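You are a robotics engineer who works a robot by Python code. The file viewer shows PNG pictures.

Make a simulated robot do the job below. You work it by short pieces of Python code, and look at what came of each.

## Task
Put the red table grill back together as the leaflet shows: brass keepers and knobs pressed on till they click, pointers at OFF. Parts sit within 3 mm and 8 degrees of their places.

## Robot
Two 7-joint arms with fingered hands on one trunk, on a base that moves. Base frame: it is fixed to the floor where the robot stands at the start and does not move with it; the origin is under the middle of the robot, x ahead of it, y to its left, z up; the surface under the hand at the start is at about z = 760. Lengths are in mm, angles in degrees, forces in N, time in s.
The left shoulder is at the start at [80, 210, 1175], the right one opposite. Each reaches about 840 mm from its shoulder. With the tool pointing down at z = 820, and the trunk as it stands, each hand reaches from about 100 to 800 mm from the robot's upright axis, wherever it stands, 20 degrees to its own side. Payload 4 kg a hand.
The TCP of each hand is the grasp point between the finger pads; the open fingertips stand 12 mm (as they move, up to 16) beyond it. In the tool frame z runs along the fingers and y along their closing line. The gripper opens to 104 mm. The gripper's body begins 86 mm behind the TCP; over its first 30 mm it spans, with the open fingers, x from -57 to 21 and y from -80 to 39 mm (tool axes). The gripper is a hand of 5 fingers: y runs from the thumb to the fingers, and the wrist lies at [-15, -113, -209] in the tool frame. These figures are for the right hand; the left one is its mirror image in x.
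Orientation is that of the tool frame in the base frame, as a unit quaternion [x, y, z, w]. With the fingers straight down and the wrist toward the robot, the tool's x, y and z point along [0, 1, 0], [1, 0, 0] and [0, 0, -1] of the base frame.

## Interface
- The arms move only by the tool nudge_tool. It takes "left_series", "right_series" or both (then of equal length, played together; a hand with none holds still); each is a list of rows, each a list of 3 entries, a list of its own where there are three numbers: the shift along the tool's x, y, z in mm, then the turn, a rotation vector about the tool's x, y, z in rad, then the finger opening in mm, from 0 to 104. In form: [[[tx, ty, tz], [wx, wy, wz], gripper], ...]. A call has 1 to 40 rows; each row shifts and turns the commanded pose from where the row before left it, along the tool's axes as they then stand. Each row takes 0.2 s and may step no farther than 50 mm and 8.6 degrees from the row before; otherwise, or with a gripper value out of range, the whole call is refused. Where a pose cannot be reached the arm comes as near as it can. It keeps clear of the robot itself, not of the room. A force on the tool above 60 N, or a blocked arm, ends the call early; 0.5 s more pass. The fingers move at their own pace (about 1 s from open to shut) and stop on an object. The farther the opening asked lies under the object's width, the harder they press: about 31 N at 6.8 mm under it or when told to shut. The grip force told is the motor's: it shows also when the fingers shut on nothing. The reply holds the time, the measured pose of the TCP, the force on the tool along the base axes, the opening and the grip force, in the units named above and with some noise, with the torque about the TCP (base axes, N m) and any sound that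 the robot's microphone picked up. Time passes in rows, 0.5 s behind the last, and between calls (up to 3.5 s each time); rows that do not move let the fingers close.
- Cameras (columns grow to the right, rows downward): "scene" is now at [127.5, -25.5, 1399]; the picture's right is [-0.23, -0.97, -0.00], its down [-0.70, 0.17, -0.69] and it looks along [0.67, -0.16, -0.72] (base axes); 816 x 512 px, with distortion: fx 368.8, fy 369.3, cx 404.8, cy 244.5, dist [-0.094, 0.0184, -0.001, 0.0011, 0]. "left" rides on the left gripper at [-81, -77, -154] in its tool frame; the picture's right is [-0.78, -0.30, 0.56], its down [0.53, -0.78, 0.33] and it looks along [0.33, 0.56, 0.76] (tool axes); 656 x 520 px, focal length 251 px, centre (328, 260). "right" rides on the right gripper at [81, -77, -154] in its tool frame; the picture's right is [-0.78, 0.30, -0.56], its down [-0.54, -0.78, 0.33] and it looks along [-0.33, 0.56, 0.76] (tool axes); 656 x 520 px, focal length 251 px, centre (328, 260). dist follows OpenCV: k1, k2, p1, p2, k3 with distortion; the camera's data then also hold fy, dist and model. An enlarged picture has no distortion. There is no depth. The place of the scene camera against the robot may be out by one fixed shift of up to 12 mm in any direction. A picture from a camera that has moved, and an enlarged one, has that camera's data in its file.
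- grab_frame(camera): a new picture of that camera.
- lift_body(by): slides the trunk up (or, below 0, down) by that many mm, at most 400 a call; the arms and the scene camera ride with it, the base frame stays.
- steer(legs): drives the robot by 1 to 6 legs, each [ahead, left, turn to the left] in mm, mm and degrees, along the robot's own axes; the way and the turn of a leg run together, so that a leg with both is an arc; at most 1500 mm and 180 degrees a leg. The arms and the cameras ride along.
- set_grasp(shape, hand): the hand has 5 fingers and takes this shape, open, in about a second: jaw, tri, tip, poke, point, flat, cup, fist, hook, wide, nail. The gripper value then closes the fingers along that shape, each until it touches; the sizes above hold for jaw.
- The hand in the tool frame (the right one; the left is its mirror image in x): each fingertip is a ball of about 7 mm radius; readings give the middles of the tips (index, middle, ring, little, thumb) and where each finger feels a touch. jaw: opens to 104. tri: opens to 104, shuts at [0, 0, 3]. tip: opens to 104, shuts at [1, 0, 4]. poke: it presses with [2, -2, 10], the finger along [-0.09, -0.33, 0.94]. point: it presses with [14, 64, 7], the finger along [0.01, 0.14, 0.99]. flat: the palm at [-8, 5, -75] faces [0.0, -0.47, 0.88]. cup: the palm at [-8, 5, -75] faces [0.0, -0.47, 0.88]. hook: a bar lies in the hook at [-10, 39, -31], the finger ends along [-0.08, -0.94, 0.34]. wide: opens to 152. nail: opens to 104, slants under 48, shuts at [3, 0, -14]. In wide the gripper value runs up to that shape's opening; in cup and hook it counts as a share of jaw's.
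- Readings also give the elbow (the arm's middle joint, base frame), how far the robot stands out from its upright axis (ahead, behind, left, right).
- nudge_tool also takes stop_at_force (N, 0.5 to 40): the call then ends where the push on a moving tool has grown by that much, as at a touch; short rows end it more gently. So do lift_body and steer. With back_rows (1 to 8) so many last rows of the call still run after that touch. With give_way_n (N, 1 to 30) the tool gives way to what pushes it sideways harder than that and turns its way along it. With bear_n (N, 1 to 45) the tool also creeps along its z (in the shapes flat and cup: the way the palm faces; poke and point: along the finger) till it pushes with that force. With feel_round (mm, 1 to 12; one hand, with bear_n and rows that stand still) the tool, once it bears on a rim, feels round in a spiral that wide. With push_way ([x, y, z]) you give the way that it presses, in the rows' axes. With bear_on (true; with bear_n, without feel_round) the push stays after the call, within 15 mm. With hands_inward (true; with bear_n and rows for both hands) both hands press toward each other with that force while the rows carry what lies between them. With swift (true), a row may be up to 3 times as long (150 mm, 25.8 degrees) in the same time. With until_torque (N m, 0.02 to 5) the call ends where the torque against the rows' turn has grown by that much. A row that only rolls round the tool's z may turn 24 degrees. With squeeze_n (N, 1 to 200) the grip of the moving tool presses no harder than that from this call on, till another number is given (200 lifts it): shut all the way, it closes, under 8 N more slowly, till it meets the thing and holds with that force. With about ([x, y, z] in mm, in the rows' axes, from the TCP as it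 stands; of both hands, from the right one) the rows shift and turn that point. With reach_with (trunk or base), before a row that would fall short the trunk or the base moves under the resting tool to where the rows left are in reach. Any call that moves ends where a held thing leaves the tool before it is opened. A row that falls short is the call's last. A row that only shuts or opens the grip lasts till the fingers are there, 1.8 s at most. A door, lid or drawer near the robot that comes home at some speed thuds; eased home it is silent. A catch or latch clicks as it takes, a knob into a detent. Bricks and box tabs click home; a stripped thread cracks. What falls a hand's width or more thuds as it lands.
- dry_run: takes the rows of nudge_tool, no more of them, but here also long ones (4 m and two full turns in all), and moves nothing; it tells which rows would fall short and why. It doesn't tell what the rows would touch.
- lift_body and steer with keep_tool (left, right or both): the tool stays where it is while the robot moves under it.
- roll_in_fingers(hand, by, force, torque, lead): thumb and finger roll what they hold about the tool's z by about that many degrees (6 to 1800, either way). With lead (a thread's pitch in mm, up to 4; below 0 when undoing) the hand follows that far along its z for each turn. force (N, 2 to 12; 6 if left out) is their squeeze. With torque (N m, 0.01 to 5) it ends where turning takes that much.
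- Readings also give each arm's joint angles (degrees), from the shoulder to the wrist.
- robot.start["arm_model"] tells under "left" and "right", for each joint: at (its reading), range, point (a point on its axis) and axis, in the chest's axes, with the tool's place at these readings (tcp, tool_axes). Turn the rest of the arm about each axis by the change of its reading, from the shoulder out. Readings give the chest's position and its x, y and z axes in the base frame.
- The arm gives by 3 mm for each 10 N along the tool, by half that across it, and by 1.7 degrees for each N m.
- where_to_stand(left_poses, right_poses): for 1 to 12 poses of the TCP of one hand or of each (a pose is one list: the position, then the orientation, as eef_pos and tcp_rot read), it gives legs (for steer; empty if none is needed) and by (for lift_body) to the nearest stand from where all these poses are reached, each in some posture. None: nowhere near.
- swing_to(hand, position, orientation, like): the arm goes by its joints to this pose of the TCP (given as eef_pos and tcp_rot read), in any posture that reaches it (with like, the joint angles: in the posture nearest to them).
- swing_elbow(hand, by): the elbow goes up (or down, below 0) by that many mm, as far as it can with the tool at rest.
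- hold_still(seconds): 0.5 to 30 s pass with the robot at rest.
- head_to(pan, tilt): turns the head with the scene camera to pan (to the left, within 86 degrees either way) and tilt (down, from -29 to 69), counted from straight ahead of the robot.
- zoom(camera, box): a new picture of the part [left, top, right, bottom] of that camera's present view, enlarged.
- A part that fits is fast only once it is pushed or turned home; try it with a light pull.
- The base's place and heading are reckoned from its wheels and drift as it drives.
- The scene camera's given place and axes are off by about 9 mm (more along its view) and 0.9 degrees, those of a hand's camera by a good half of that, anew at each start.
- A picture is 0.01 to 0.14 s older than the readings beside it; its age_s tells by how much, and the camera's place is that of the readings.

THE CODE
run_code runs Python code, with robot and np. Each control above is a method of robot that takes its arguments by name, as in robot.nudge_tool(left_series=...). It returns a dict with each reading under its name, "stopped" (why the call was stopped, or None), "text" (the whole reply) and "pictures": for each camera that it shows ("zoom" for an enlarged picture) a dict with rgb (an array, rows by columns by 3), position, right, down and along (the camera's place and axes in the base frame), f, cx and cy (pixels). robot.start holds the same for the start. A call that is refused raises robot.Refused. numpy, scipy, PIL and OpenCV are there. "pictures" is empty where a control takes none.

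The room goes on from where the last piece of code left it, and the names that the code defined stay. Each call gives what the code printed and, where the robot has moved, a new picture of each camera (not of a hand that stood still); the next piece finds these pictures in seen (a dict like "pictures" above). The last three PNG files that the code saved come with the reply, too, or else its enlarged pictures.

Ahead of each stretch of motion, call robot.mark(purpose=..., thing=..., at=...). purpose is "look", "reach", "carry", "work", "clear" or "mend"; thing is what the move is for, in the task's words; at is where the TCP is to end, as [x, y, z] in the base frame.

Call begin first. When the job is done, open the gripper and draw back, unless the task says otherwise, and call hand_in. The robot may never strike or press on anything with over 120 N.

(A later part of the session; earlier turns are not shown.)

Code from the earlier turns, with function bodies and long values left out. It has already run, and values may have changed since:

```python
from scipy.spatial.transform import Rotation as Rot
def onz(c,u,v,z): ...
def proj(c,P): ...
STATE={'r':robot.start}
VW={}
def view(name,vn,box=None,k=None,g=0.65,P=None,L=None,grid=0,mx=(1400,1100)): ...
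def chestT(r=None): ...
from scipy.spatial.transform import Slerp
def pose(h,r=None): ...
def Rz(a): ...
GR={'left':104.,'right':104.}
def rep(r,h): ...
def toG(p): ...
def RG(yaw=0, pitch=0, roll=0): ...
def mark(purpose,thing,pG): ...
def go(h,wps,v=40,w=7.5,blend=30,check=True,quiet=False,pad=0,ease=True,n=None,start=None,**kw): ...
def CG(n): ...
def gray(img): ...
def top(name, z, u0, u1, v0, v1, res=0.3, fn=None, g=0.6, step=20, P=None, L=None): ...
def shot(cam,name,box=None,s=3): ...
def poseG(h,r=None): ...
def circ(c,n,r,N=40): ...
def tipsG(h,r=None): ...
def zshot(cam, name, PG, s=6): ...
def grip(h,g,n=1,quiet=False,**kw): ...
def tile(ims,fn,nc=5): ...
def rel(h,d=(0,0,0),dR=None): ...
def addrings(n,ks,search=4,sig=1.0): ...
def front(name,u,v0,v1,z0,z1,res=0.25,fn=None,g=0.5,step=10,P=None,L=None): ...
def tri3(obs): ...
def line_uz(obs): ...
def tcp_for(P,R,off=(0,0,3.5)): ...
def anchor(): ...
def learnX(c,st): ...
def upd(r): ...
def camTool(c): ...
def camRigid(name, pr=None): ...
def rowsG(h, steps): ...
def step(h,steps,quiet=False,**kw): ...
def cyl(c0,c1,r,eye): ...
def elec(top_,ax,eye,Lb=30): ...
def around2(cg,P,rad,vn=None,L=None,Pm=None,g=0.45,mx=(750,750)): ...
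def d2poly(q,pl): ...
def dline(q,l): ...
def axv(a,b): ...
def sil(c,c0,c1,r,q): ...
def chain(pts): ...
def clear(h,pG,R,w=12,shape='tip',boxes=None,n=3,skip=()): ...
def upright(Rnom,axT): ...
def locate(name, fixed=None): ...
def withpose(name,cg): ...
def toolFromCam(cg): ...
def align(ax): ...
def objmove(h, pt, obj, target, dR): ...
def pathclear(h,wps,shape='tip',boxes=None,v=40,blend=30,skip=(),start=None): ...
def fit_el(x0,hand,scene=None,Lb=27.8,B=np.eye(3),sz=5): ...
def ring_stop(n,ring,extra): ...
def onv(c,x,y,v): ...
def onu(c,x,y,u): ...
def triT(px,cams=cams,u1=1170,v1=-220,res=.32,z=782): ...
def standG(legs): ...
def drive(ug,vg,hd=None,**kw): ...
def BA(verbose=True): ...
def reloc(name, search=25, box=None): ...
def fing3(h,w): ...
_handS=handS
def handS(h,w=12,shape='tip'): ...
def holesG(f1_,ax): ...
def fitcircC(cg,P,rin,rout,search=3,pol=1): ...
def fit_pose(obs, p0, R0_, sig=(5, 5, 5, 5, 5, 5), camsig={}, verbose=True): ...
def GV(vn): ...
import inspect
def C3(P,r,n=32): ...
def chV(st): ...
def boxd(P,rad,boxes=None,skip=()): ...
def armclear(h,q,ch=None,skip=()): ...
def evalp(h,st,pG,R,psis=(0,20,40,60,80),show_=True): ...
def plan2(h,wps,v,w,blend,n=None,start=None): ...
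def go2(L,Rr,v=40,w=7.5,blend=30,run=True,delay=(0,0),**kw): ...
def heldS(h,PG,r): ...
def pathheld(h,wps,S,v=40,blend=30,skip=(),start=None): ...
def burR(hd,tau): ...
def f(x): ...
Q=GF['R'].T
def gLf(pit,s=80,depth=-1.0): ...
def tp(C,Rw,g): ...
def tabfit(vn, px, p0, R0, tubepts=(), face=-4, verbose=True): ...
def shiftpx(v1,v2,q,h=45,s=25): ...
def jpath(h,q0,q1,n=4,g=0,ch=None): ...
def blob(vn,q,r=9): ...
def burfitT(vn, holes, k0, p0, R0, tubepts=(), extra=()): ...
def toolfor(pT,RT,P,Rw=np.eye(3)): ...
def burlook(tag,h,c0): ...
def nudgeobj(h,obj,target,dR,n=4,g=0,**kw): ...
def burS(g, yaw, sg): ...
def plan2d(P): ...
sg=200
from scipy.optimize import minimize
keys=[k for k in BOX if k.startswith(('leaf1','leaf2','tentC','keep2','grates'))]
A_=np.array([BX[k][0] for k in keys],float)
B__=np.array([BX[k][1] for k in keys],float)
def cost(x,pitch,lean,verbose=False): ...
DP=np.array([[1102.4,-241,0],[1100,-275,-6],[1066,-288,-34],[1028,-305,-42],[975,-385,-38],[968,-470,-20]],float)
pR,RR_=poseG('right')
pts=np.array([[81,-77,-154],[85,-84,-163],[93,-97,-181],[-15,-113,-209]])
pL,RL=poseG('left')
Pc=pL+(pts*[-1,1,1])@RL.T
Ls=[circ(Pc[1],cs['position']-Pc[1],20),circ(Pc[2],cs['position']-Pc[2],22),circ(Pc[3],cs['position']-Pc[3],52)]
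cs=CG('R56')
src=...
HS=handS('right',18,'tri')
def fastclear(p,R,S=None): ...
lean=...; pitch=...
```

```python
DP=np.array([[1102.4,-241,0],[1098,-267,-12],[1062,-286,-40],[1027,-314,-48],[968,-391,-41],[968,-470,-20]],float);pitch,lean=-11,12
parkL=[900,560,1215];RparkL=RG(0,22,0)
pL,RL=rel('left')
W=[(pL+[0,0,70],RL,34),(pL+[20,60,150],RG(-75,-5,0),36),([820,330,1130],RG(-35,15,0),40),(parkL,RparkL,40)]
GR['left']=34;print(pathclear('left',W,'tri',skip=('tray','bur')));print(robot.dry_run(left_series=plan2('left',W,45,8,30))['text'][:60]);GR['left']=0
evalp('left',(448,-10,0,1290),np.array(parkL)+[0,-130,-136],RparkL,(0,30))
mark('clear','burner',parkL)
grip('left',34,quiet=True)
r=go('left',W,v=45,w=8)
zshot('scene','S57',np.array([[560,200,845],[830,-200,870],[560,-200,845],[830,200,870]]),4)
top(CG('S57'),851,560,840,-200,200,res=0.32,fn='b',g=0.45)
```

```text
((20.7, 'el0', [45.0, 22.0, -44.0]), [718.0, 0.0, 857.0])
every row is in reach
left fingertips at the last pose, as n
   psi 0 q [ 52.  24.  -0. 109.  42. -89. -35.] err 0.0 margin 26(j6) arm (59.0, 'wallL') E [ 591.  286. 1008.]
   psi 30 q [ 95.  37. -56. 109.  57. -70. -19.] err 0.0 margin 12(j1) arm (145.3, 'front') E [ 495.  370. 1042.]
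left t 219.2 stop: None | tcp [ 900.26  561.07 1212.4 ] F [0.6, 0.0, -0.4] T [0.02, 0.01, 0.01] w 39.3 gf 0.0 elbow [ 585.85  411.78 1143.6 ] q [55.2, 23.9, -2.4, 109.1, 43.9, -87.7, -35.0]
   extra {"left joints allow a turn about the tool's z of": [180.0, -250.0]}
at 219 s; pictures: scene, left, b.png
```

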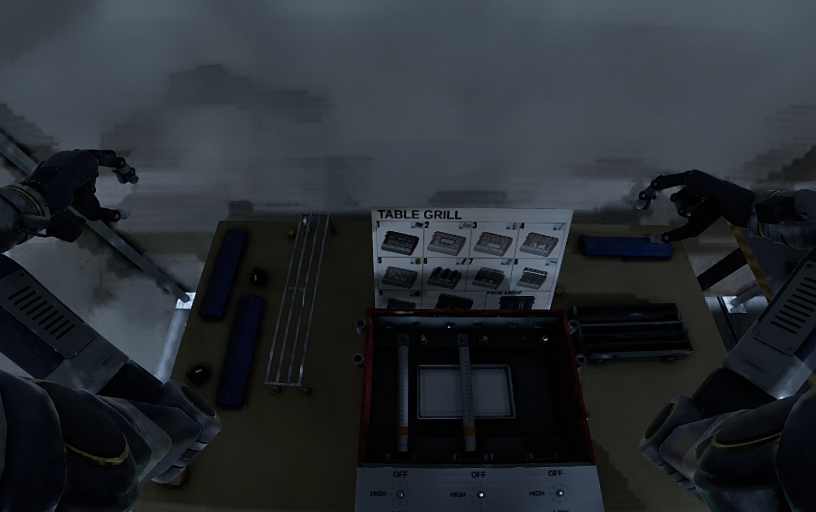

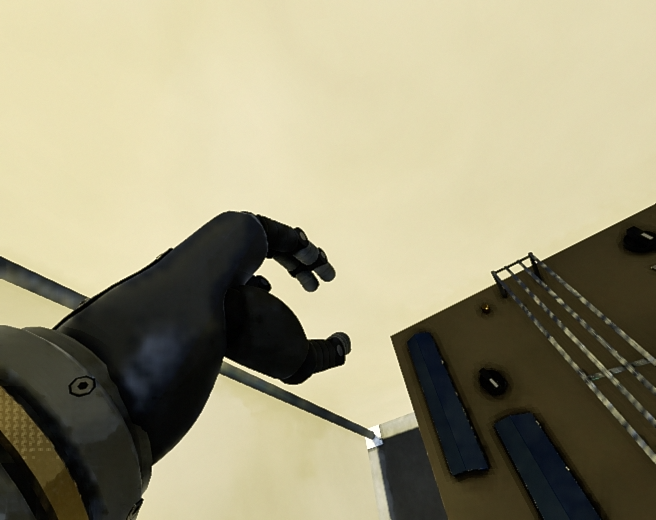

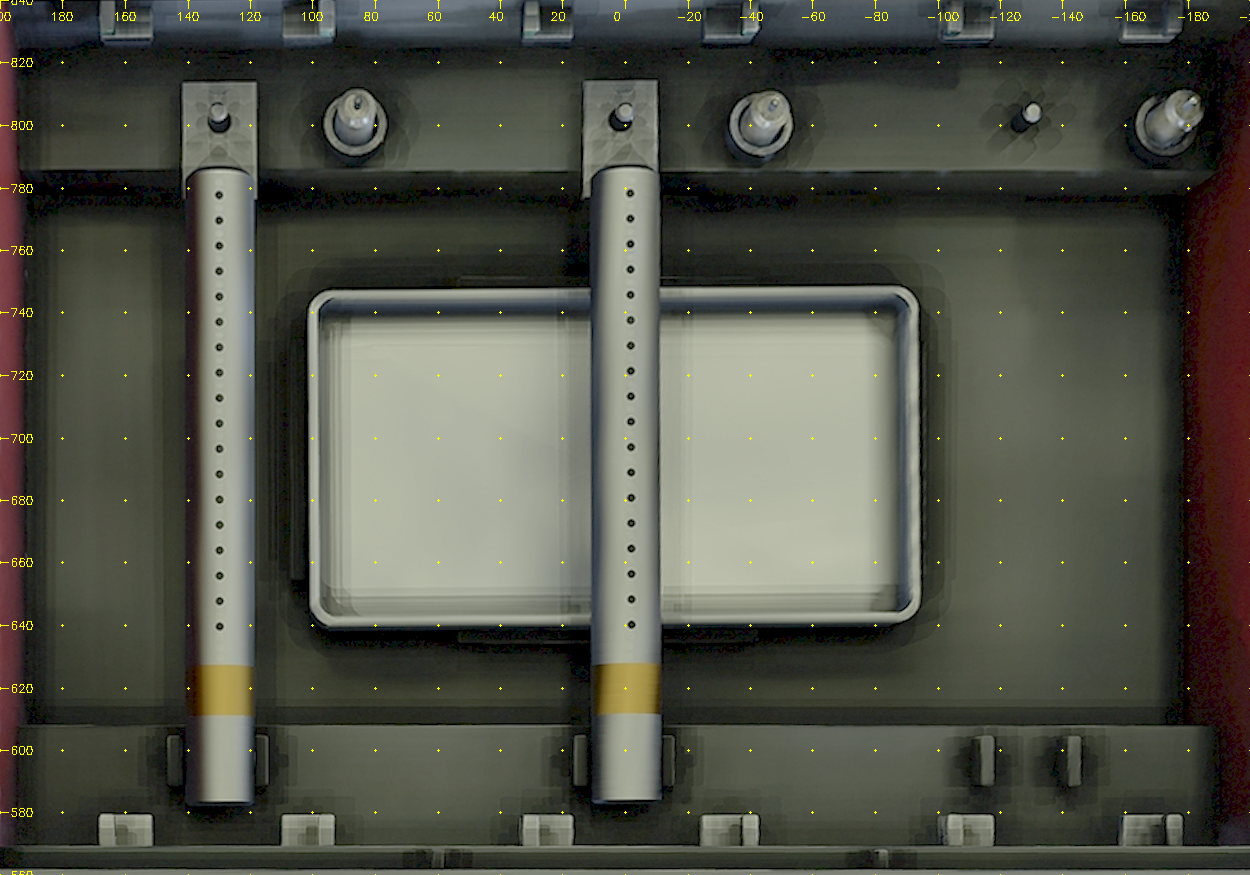

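```python
RB3=RG(0,pitch,lean);pB3=tcp_for([1102.4,-241,774.5],RB3)
mark('reach','burner',pB3)
r=drive(446,-10)
r=upd(robot.lift_body(by=-136));print(toG(chestT()[0]),r['stopped'])
reloc('S58')
rep(r,'right');rep(r,'left')
W=[([1060,-370,900],RG(0,-8,14),36),(pB3+[2,-45,62],RB3,36),(pB3+[0,0,30],RB3,36)]
print(pathclear('right',W,'tri'));print(robot.dry_run(right_series=plan2('right',W,36,7,30))['text'][:200])
```

```text
drove [   1.2 -133.4    0.3] None at [447.79 -14.56   0.  ] -0.15109799058032714 None
[ 447.38  -14.97 1290.7 ] None
reloc 35 marks; median px 0.21 robot [448.  -13.5   0. ] drift [0.2 1.  0. ] 0.03
right t 223.4 stop: None | tcp [ 887.49 -390.08 1039.7 ] F [0.1, 1.0, 0.4] T [-0.02, -0.01, -0.06] w 43.7 gf 0.0 elbow [ 570.2  -351.14 1020.5 ] q [67.0, 30.1, -23.1, 98.1, 58.8, -97.4, -20.1]
left t 223.4 stop: None | tcp [ 900.06  429.14 1077.2 ] F [-0.2, -0.1, 0.1] T [-0.01, -0.02, -0.01] w 39.3 gf 0.1 elbow [ 587.34  283.32 1008.  ] q [55.1, 24.0, -2.3, 109.1, 43.9, -87.8, -35.0]
((7.7, 'leaf26', [86.0, -86.0, -166.0]), [1103.0, -274.0, 831.0])
every row is in reach
right fingertips at the last pose, as now bent (base frame): [[1035.0, -605.0, 799.0], [1030.0, -621.0, 796.0], [999.0, -642.0, 856.0], [996.0, -654.0, 861.0], [976.0, -599.0, 81
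at 223 s; pictures: scene, right, left, 743_zoom.png, 744_zoom.png
```

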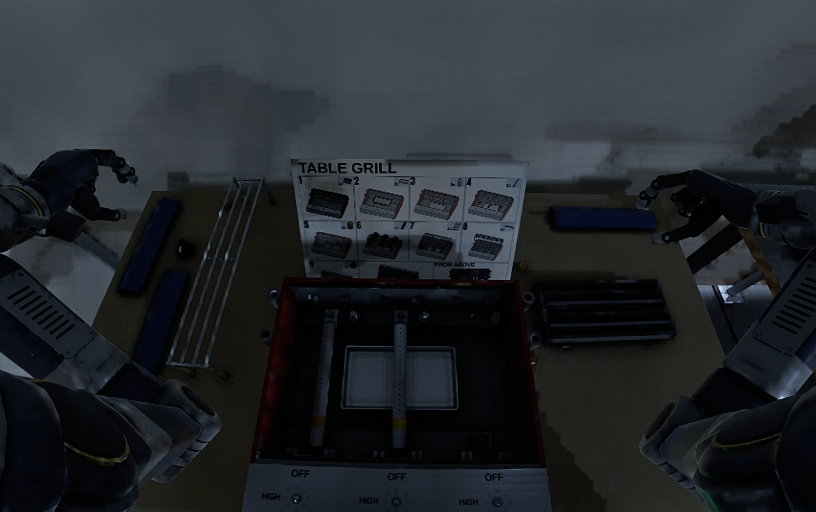

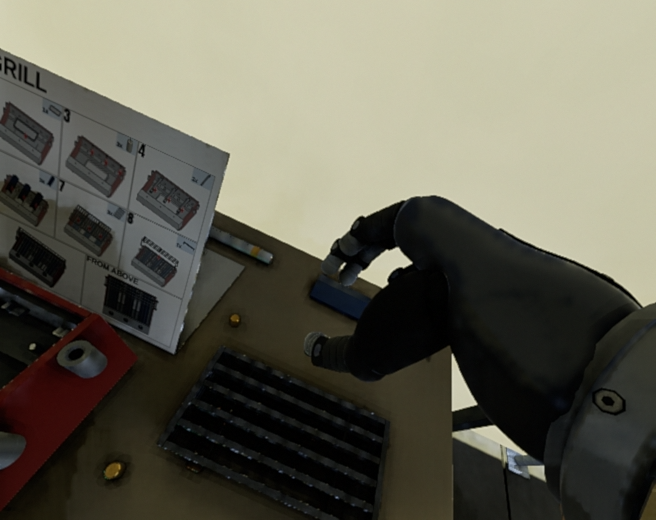

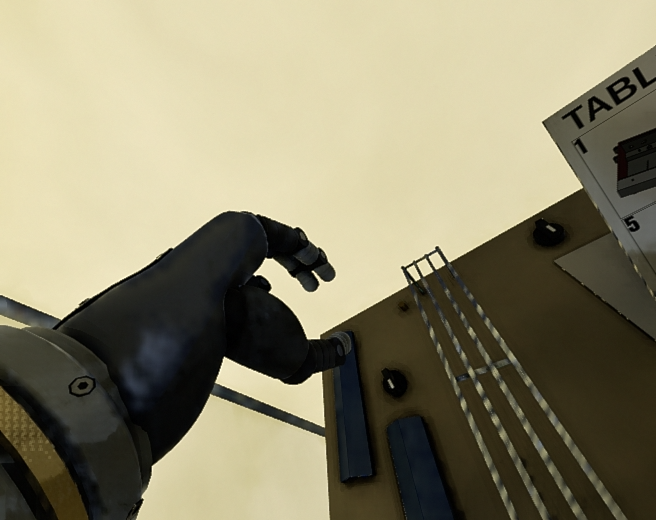

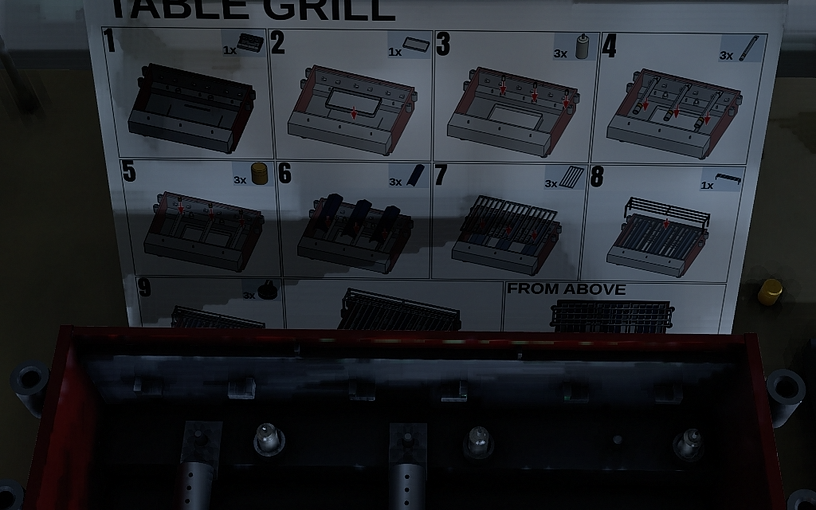

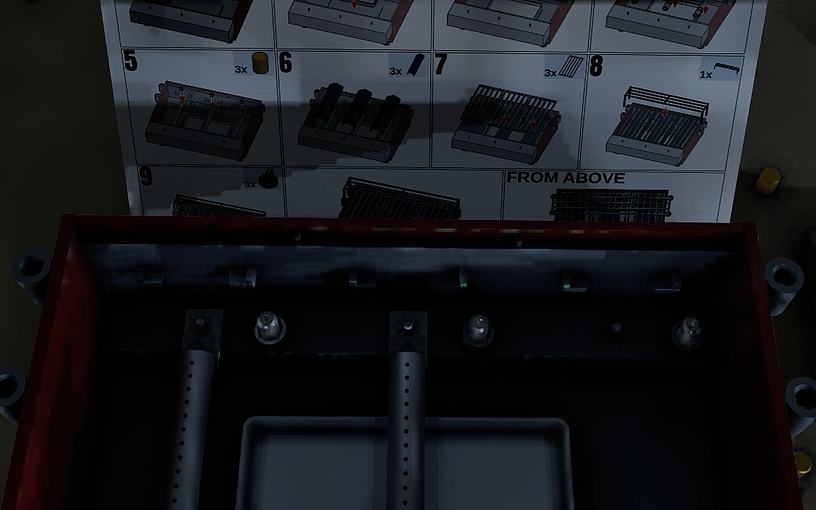

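```python
RB3=RG(0,pitch,lean);pB3=tcp_for([1102.4,-241,774.5],RB3)
W=[([1075,-385,890],RG(0,-9,13),38),(pB3+[2,-85,48],RB3,38),(pB3+[0,-42,20],RB3,38)]
print(pathclear('right',W,'tri'))
r=go('right',W,v=34)
shot('right','R59',[60,100,420,380],4)
cg=withpose('R59',camRigid('R59'))
F3=np.array([[1102.4,-41-28.6-8*k,782] for k in range(18)])
view(cg,'a',g=0.5,L=cyl([1102.4,-61,771],[1102.4,-261,771],11,cg['position']),P=F3)
print(armclear('right',STATE['r']['right_joint angles']))
```

```text
((16.5, 'leaf26', [88.0, -95.0, -182.0]), [1103.0, -284.0, 798.0])
right t 226.6 stop: None | tcp [1104.3  -284.32  798.8 ] F [-0.5, 0.3, 0.5] T [-0.01, 0.01, -0.03] w 39.4 gf 0.1 elbow [ 740.46 -306.48 1095.4 ] q [18.4, 53.7, -28.9, 19.4, 42.7, -47.5, -13.3]
   extra {"right joints allow a turn about the tool's z of": [50.0, -10.0]}
(66.5, 'leaf25')
at 227 s; pictures: scene, right, a.png
```

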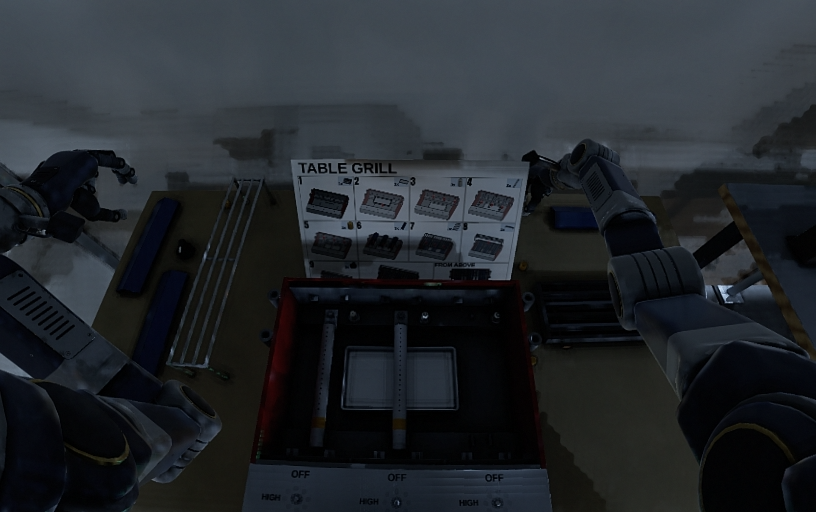

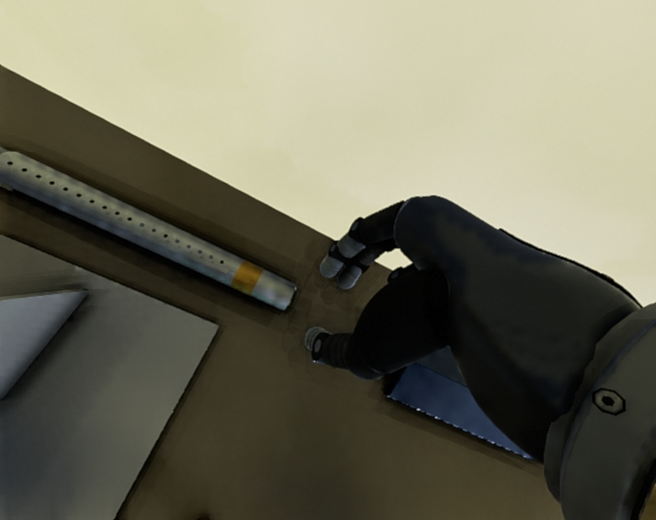

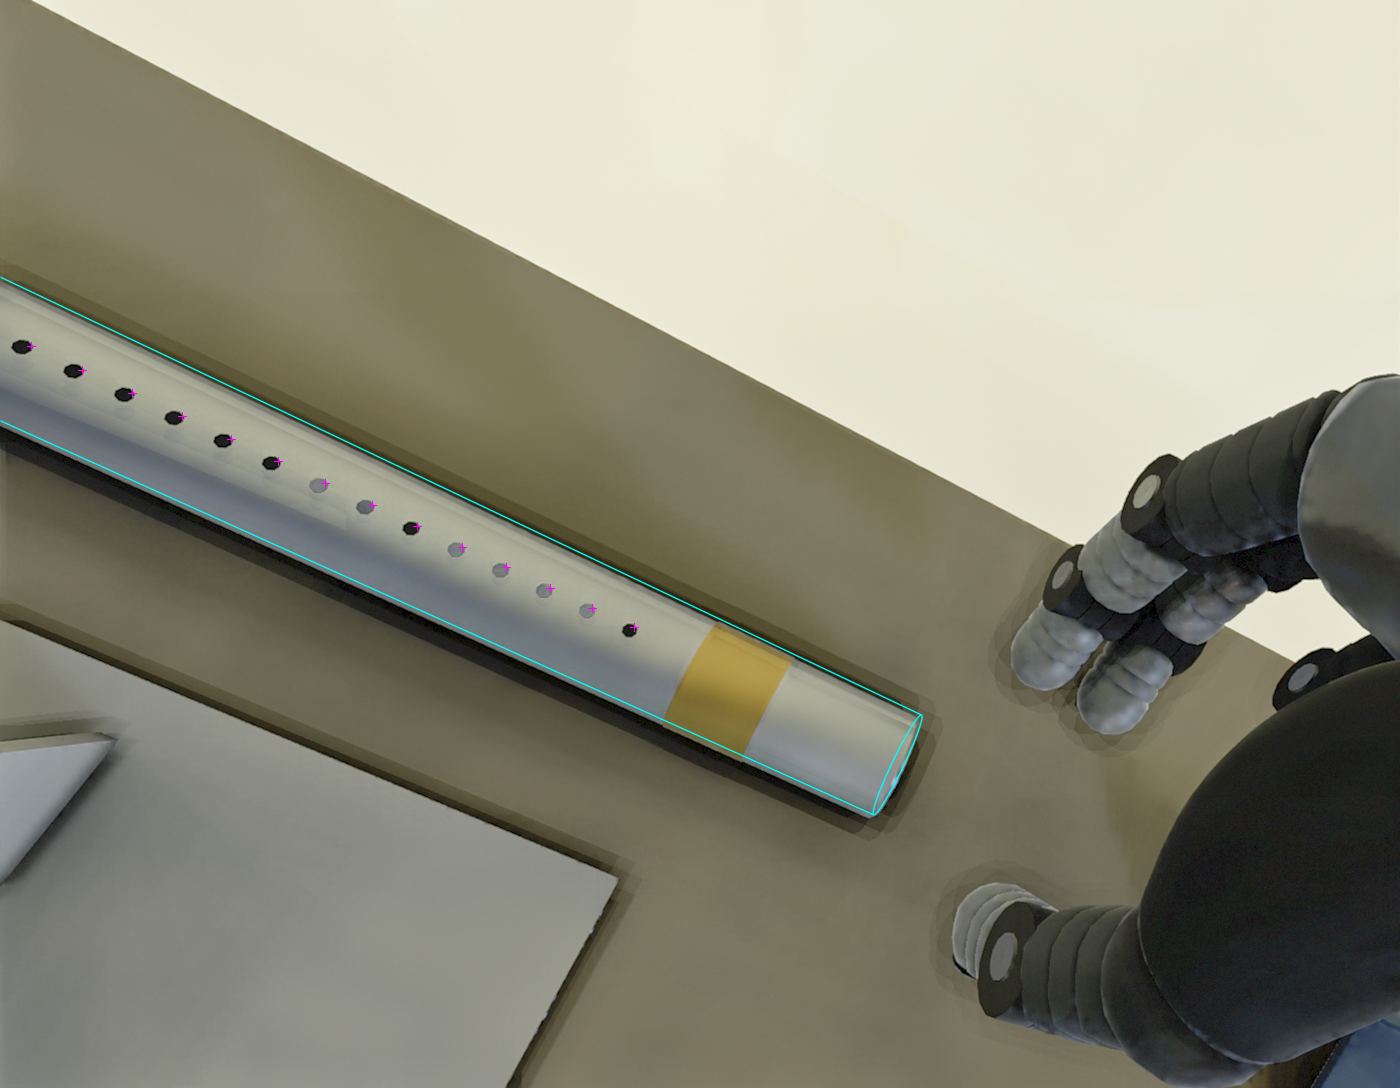

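```python
pB3=tcp_for([1102.0,-240.5,774.8],RB3)
r=go('right',[(pB3+[0,-12,6],RB3,34),(pB3,RB3,33)],v=16,blend=8)
r=grip('right',0,squeeze_n=6);print(tipsG('right'))
def dragW(rows):
    out=[]
    for u_,v_,y in rows:
        R=RG(y,pitch,lean);out.append((tcp_for([u_,v_,774.8],R),R,0))
    return out
mark('carry','burner',dragW(DP[-1:])[0][0])
r=go('right',dragW(DP[1:3]),v=12,w=4,blend=8)
shot('right','R60',[0,40,460,400],3)
cg=withpose('R60',camRigid('R60'));pR,RR_=poseG('right');a=Rz(DP[2,2])@[0,1,0];g=np.array([*DP[2,:2],771])
view(cg,'a',g=0.5,L=cyl(g+a*180,g-a*20,11,cg['position']))
```

```text
right t 228.1 stop: None | tcp [1104.51 -241.63  778.  ] F [0.2, -0.9, 1.5] T [-0.05, -0.02, -0.01] w 32.0 gf 0.1 elbow [ 743.31 -285.39 1090.1 ] q [13.3, 52.1, -29.1, 17.9, 41.2, -43.3, -8.8]
   extra {'right_touch': [None, [-13.0, 19.3, 10.9], None, None, None], "right joints allow a turn about the tool's z of": [40.0, -10.0]}
right t 229.6 stop: None | tcp [1103.71 -241.32  775.7 ] F [0.2, -0.8, 1.2] T [0.0, 0.02, -0.03] w 17.7 gf 6.4 elbow [ 743.31 -285.39 1090.1 ] q [13.3, 52.1, -29.1, 17.8, 41.3, -43.3, -9.0]
   extra {'left_mean force': [-0.26, -0.18, 0.26], 'right_mean force': [0.09, 0.21, 1.7], 'right_touch': [[9.2, 11.6, 6.6], [-9.0, 10.1, 4.9], None, None, [-0.2, -11.2, 2.9]], "right joints allow a turn about the tool's z of": [40.0, -10.0]}
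   tips [[9.6, 16.2, 4.7], [-9.1, 16.4, 4.2], [-24.9, -7.5, -59.9], [-36.0, -7.3, -67.2], [-0.6, -17.6, 3.0]]
[[1119.12 -230.97  770.03]
 [1118.62 -249.36  766.62]
 [1106.64 -278.23  829.49]
 [1107.75 -290.62  834.17]
 [1085.86 -241.24  776.11]]
right t 233.2 stop: None | tcp [1061.29 -287.8   778.  ] F [-0.6, 0.5, -0.5] T [0.04, -0.02, 0.05] w 18.3 gf 6.0 elbow [ 664.46 -303.96 1037.5 ] q [24.5, 35.5, -36.0, 48.4, 7.7, -52.8, 52.1]
   extra {'right_touch': [[8.3, 10.5, 6.3], [-8.8, 10.9, 2.8], None, None, [0.3, -9.9, 3.5]], "right joints allow a turn about the tool's z of": [50.0, -80.0]}
at 233 s; pictures: scene, right, a.png
```

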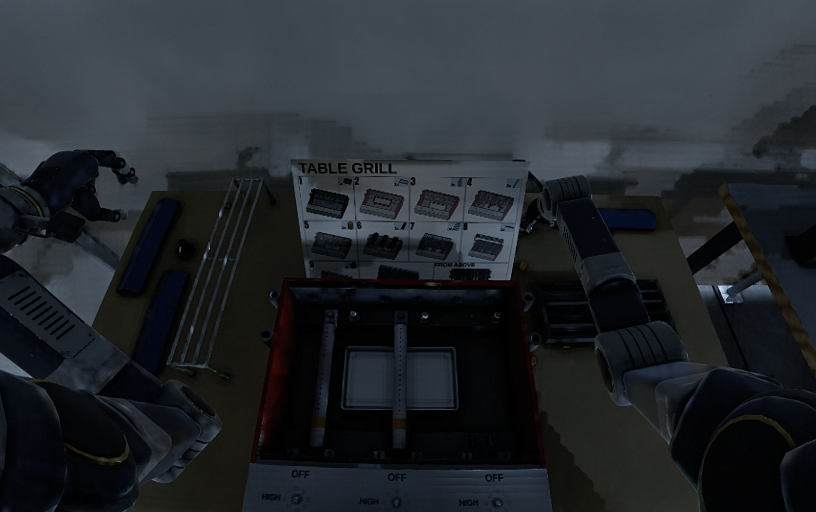

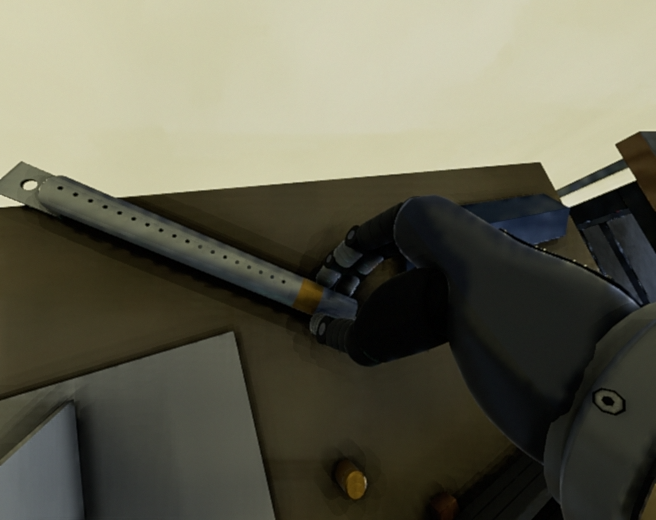

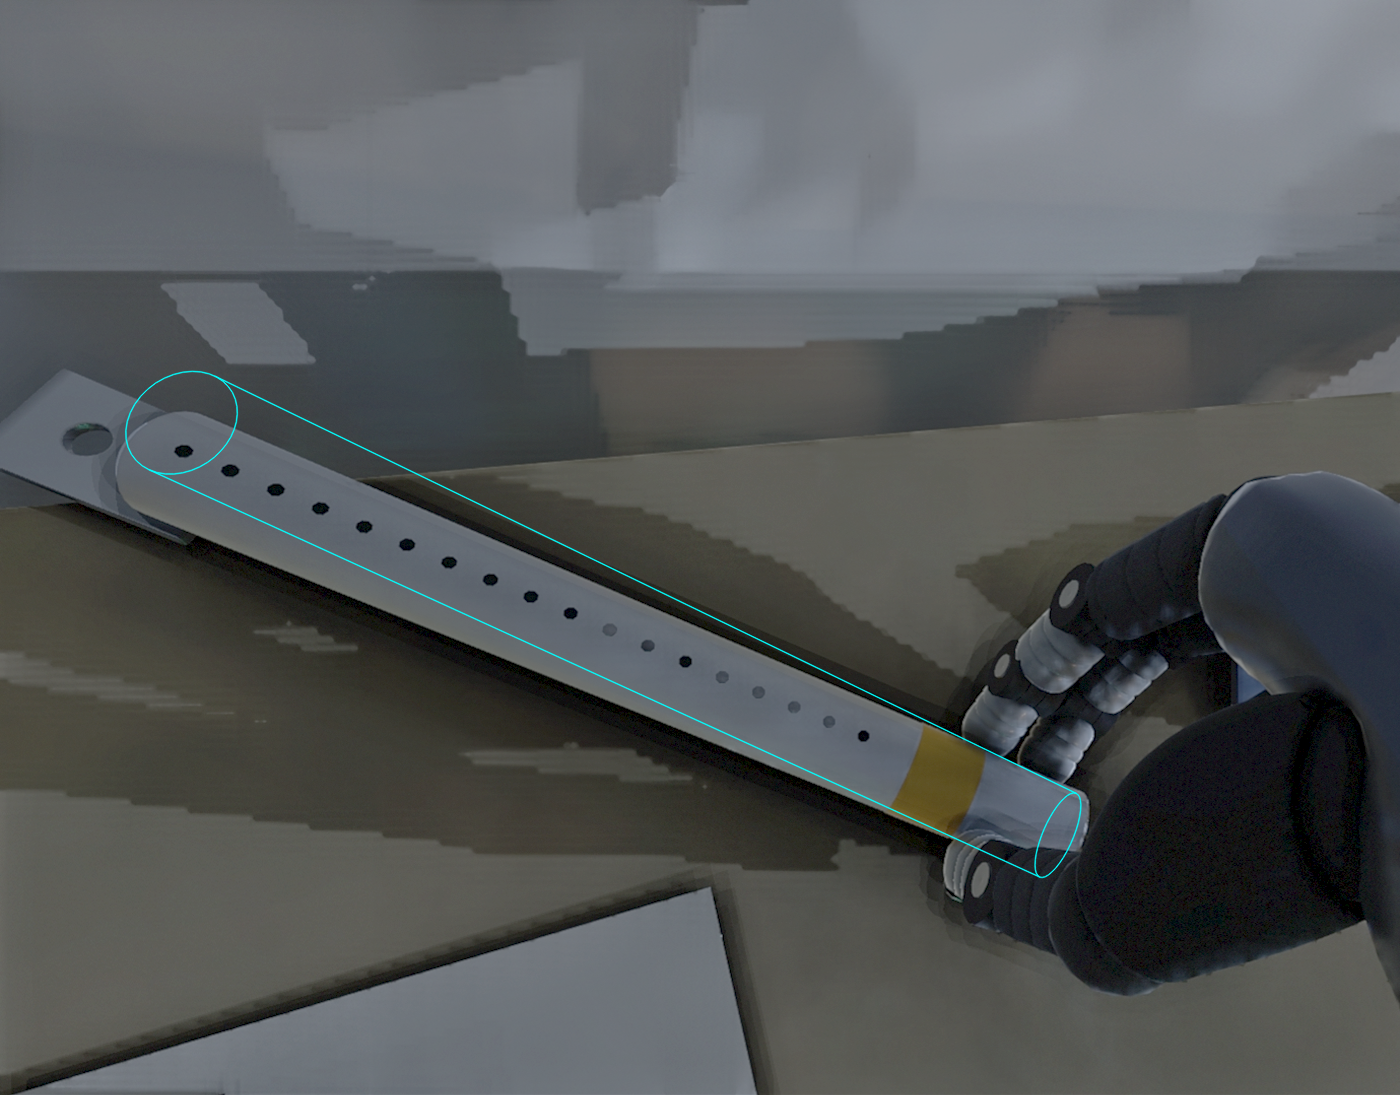

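```python
W=dragW(DP[3:]);W=[(a-[0,0,0.5],b,c) for a,b,c in W]
r=go('right',W,v=17,w=4,blend=10)
shot('right','R61',[0,100,460,400],3)
cg=withpose('R61',camRigid('R61'));a=Rz(DP[-1,2])@[0,1,0];g=np.array([*DP[-1,:2],771])
view(cg,'a',g=0.5,L=cyl(g+a*180,g-a*20,11,cg['position']))
```

```text
right t 236.8 stop: None | tcp [ 970.86 -471.52  778.1 ] F [0.2, 0.1, 0.0] T [-0.02, -0.04, 0.0] w 18.3 gf 6.0 elbow [ 617.6 -364.2 1040.8] q [52.6, 36.8, -32.8, 45.6, 36.6, -55.2, -11.6]
   extra {'right_touch': [[8.7, 11.6, 5.7], [-9.1, 10.8, 2.8], None, None, [-0.3, -10.2, 3.5]], "right joints allow a turn about the tool's z of": [80.0, -40.0]}
at 237 s; pictures: scene, right, a.png
```

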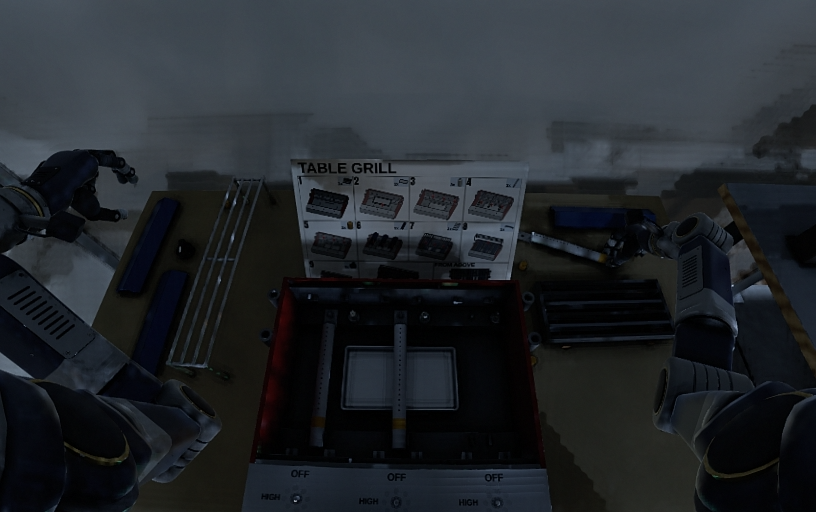

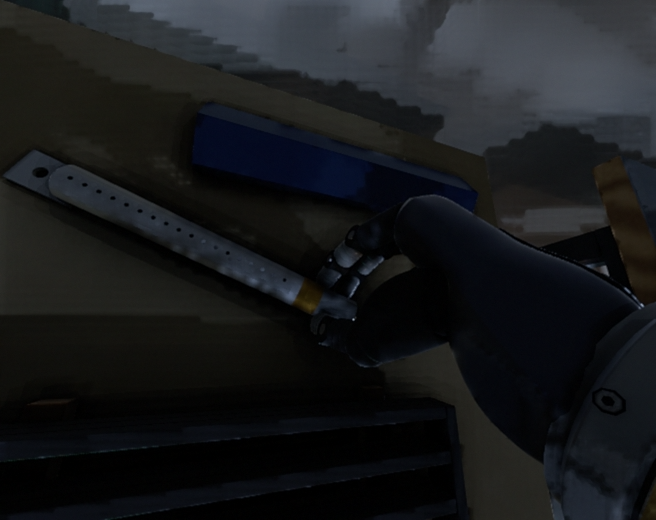

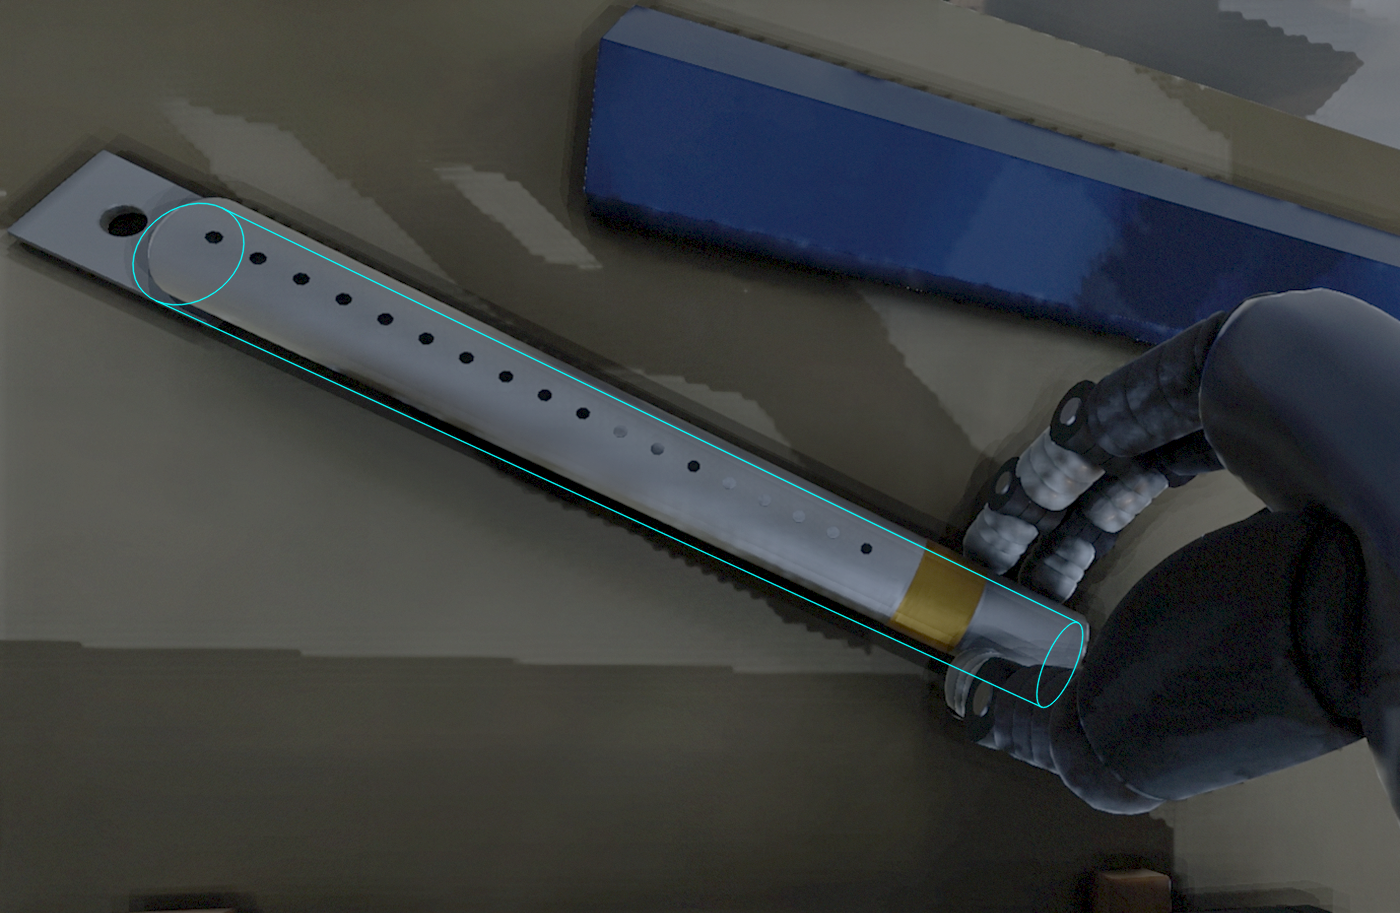

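```python
va=dict(VW['a']);hs=[blob('a',q) for q in[(214,237),(426,338),(583,413),(693,466),(866,548)]]
Pn=np.array([onz(va,*q,782) for q in hs]);print(Pn)
a=Pn[0]-Pn[-1];print(np.linalg.norm(a));a/=np.linalg.norm(a);hd3=np.degrees(np.arctan2(a[1],a[0]));hole3=Pn[0]+a*28.6;print(hd3,hole3)
g3=hole3-a*114;R3=RG(hd3-90,0,0);p3=np.array([g3[0],g3[1],771.5])
print(clear('right',p3,R3,38,'tri',skip=('table',)))
mark('reach','burner',p3)
r=grip('right',38,quiet=True)
pR,RR_=rel('right')
r=go('right',[((pR+p3)/2+[0,0,8],RG(hd3-90,-5,5),38),(p3+[0,0,5],R3,36)],v=22,blend=10)
r=step('right',[((0,0,-2.5),None,34),((0,0,-2.5),None,34),((0,0,-1.5),None,34)],stop_at_force=3)
print(tipsG('right'))
```

```text
[[1028.6  -310.19  782.  ]
 [1014.81 -347.85  782.  ]
 [1003.87 -377.95  782.  ]
 [ 995.65 -400.61  782.  ]
 [ 981.9  -438.25  782.  ]]
136.3140682690632
69.96498950308978 [1038.4  -283.32  782.  ]
[(14.6, 'tentC', [9.0, 35.0, -24.0]), (40.8, 'leaf16', [86.0, -86.0, -166.0]), (41.7, 'leaf17', [86.0, -86.0, -166.0])]
right t 240.2 stop: None | tcp [ 998.04 -390.69  775.8 ] F [-0.6, -0.4, -0.6] T [-0.03, 0.01, -0.02] w 35.3 gf 0.0 elbow [ 590.74 -309.02 1011.2 ] q [46.9, 23.8, -40.3, 62.9, 8.3, -45.2, 11.6]
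   extra {"right joints allow a turn about the tool's z of": [100.0, -80.0]}
right t 241.4 stop: stopped in row 3 (right hand): the force on the tool changed by as much as was asked; the commanded pose now lies on the row's line, as far along as the tool got | tcp [ 998.57 -389.52  772.1 ] F [0.2, 0.3, 0.1] T [-0.01, -0.02, -0.01] w 33.8 gf 0.0 elbow [ 591.73 -308.88 1010.6 ] q [46.6, 23.8, -40.2, 62.1, 8.3, -44.6, 11.7]
   extra {"right joints allow a turn about the tool's z of": [90.0, -80.0], 'stopped in row 3 (right hand)': "the force on the tool changed by as much as was asked; the commanded pose now lies on the row's line, as far along as the tool got"}
[[1024.28 -389.5   768.53]
 [1017.93 -406.03  768.24]
 [ 983.53 -410.32  827.24]
 [ 979.55 -420.58  834.35]
 [ 974.96 -381.59  769.37]]
at 241 s; pictures: scene, right
```

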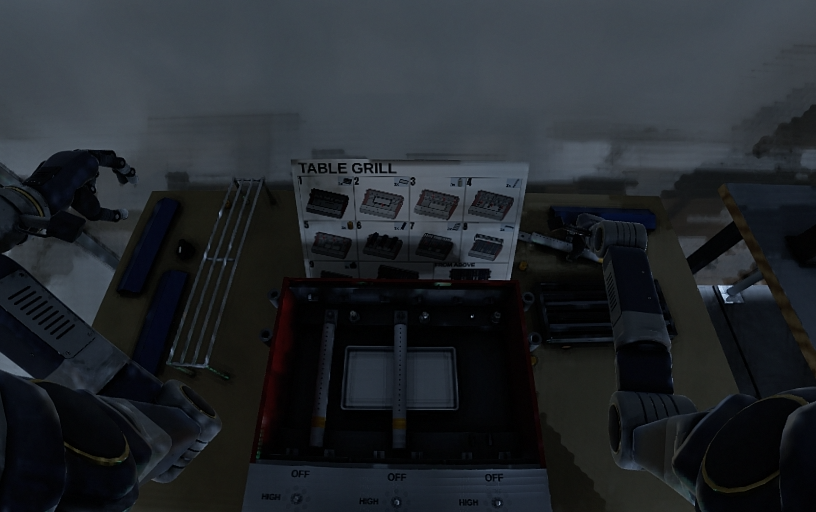

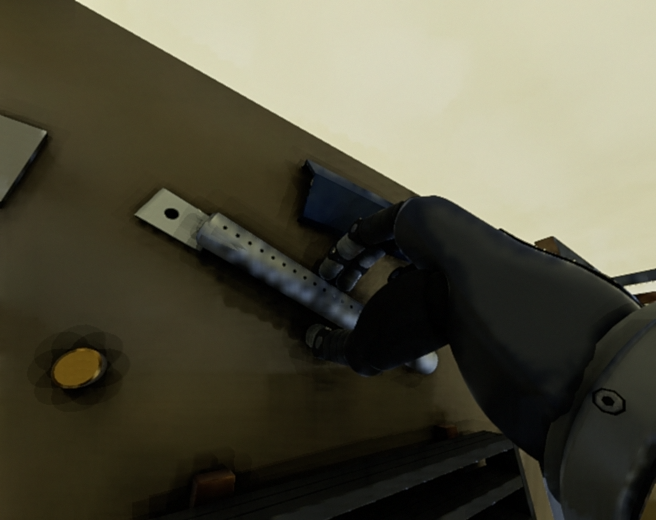

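```python
r=step('right',[((0,0,-1.5),None,26),((0,0,0),None,0)],squeeze_n=13);print(r['right_fingertips'])
mark('carry','burner',[689,-130,853])
r=step('right',[((0,0,6),None,0),((0,0,12),None,0),((0,0,12),None,0)]);print(r['right_fingertips'])
shot('right','R62',[70,140,460,400],4);view(CG('R62'),'a',g=0.5)
```

```text
right t 242.7 stop: None | tcp [ 998.02 -389.76  771.7 ] F [0.5, -2.0, 2.2] T [-0.02, -0.07, 0.04] w 23.2 gf 13.2 elbow [ 591.72 -312.59 1009.8 ] q [46.6, 23.8, -40.1, 61.9, 8.3, -44.2, 11.6]
   extra {'right_touch': [[8.9, 15.2, 4.9], [-7.2, 12.9, 2.1], None, None, [1.0, -9.7, 0.7]], "right joints allow a turn about the tool's z of": [90.0, -80.0]}
[[8.3, 18.6, 3.1], [-7.8, 17.7, 2.6], [-25.3, -7.1, -63.2], [-36.6, -7.8, -67.4], [1.5, -14.3, 2.1]]
right t 243.8 stop: None | tcp [ 996.87 -390.15  799.8 ] F [0.6, 0.5, -0.1] T [0.04, -0.01, 0.0] w 21.7 gf 13.1 elbow [ 587.78 -308.72 1009.9 ] q [47.5, 23.6, -39.6, 67.8, 8.4, -50.0, 10.9]
   extra {'right_touch': [[8.7, 13.1, 2.2], [-9.2, 12.1, 2.0], None, None, [1.0, -8.9, 0.6]], "right joints allow a turn about the tool's z of": [100.0, -90.0]}
[[9.0, 16.9, 2.8], [-9.3, 17.7, 2.7], [-24.8, -3.8, -66.6], [-37.0, -5.8, -70.1], [1.5, -14.3, 2.1]]
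at 244 s; pictures: scene, right, a.png
```

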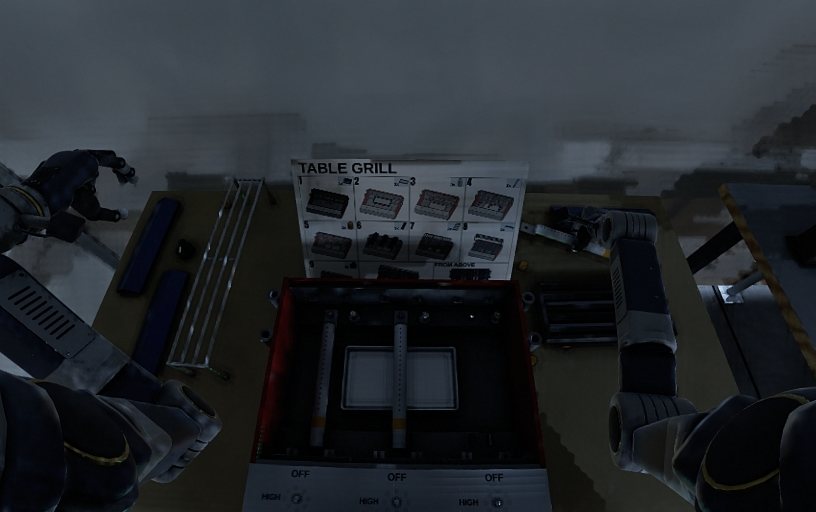

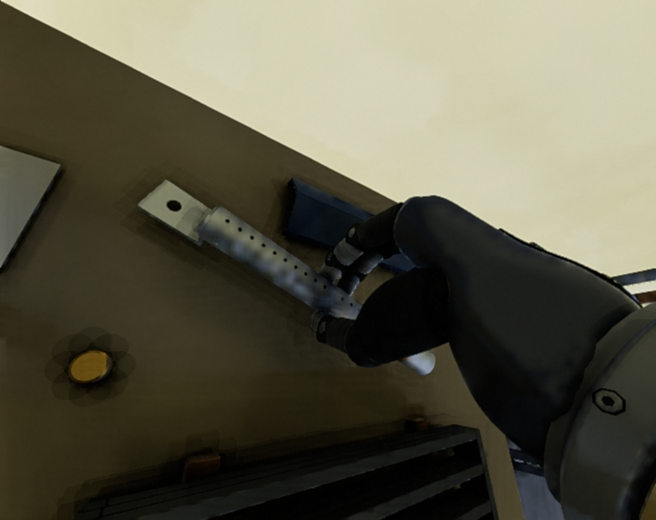

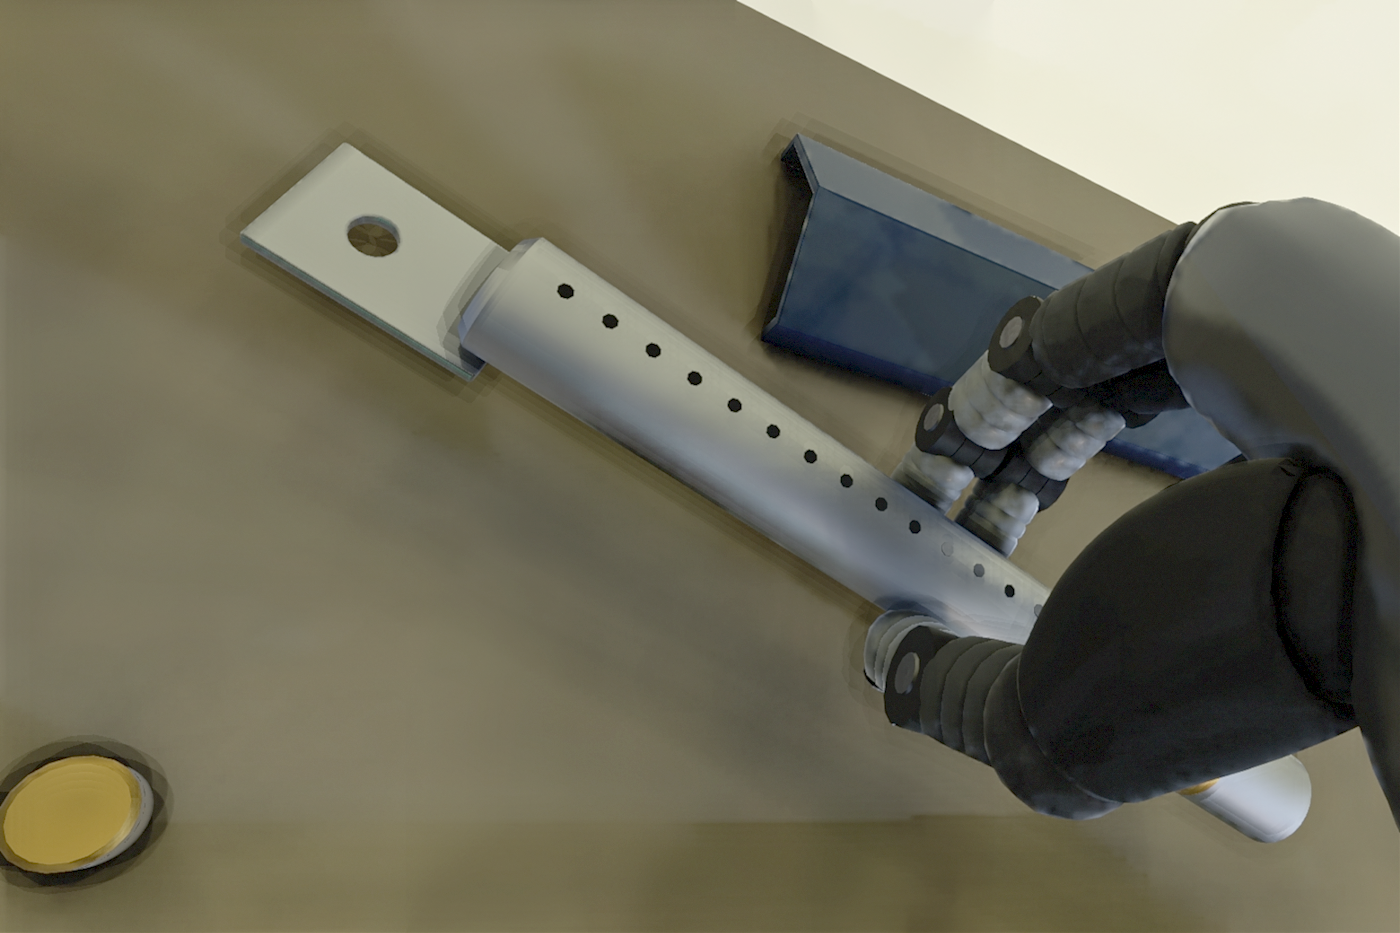

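```python
pR,RR_=poseG('right');Rb0=Rz(hd3)
holes=[(1009,591),(979,570),(947,549),(915,527),(881,504),(846,481),(810,457),(773,431),(734,405),(695,378),(653,350),(610,321),(566,291)]
pTR,RTR=burfitT('a',holes,12,RR_.T@(np.array([*hole3[:2],792])-pR),RR_.T@Rb0,[(560,250),(750,380),(880,469),(500,375),(700,497),(850,589),(1300,767),(1230,826)],extra=[([12.3,12,0],(240,233)),([12.3,-12,0],(345,141)),([0,0,0],(373,236))])
r=upd(robot.lift_body(by=140));rep(r,'right')
pe,Re=toolfor(pTR,RTR,[801,-130,884]);print(pe,clear('right',pe-[0,0,39],Re,34,'tri',skip=('tray',)))
pR,RR_=pose('right');sl=Slerp([0,1],Rot.from_matrix([RR_,Re]))
SB=np.c_[pTR+np.array([[-s_,0,7] for s_ in np.linspace(-2,209,22)])@RTR.T,np.full(22,11.5)]
W=[([850,-370,962],sl(0.35).as_matrix(),0),([705,-235,964],sl(0.9).as_matrix(),0),([pe[0],-135,955],Re,0),(pe,Re,0)]
print(pathheld('right',W,SB),pathclear('right',W,'tri'))
print(robot.dry_run(right_series=plan2('right',W,30,6,25))['text'][:400])
```

```text
hole [113.2   3.7   4.7] a [ 1.    0.02 -0.03] n [-0.03  0.02 -1.  ] axis at x=0 [0.   1.44 0.54] rms 3.33 sd [0.04 0.13 0.17 0.38 0.11 0.08]
right t 246.1 stop: None | tcp [ 998.13 -391.07  940.  ] F [0.3, -0.8, -1.9] T [-0.01, -0.01, 0.0] w 21.7 gf 13.0 elbow [ 588.66 -311.9  1149.4 ] q [47.4, 23.7, -39.5, 67.5, 8.5, -49.7, 10.7]
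   extra {'right_touch': [[9.4, 12.8, 2.1], [-8.4, 11.6, 1.6], None, None, [2.0, -9.3, 1.4]]}
[ 687.95 -128.55  891.51] [(20.9, 'wallR', [-11.0, 37.0, -36.0]), (38.3, 'sock738_-1', [10.0, 37.0, -36.0]), (57.9, 'fledge', [-45.0, 22.0, -44.0])]
((13.5, 'front'), [688.0, -131.0, 919.0]) ((22.8, 'wallR', [9.0, 11.0, 4.0]), [695.0, -178.0, 959.0])
every row is in reach
right fingertips at the last pose, as now bent (base frame): [[635.0, -411.0, 887.0], [618.0, -407.0, 888.0], [609.0, -382.0, 957.0], [598.0, -377.0, 961.0], [634.0, -379.0, 888.0]]
at 246 s; pictures: scene, right, left
```

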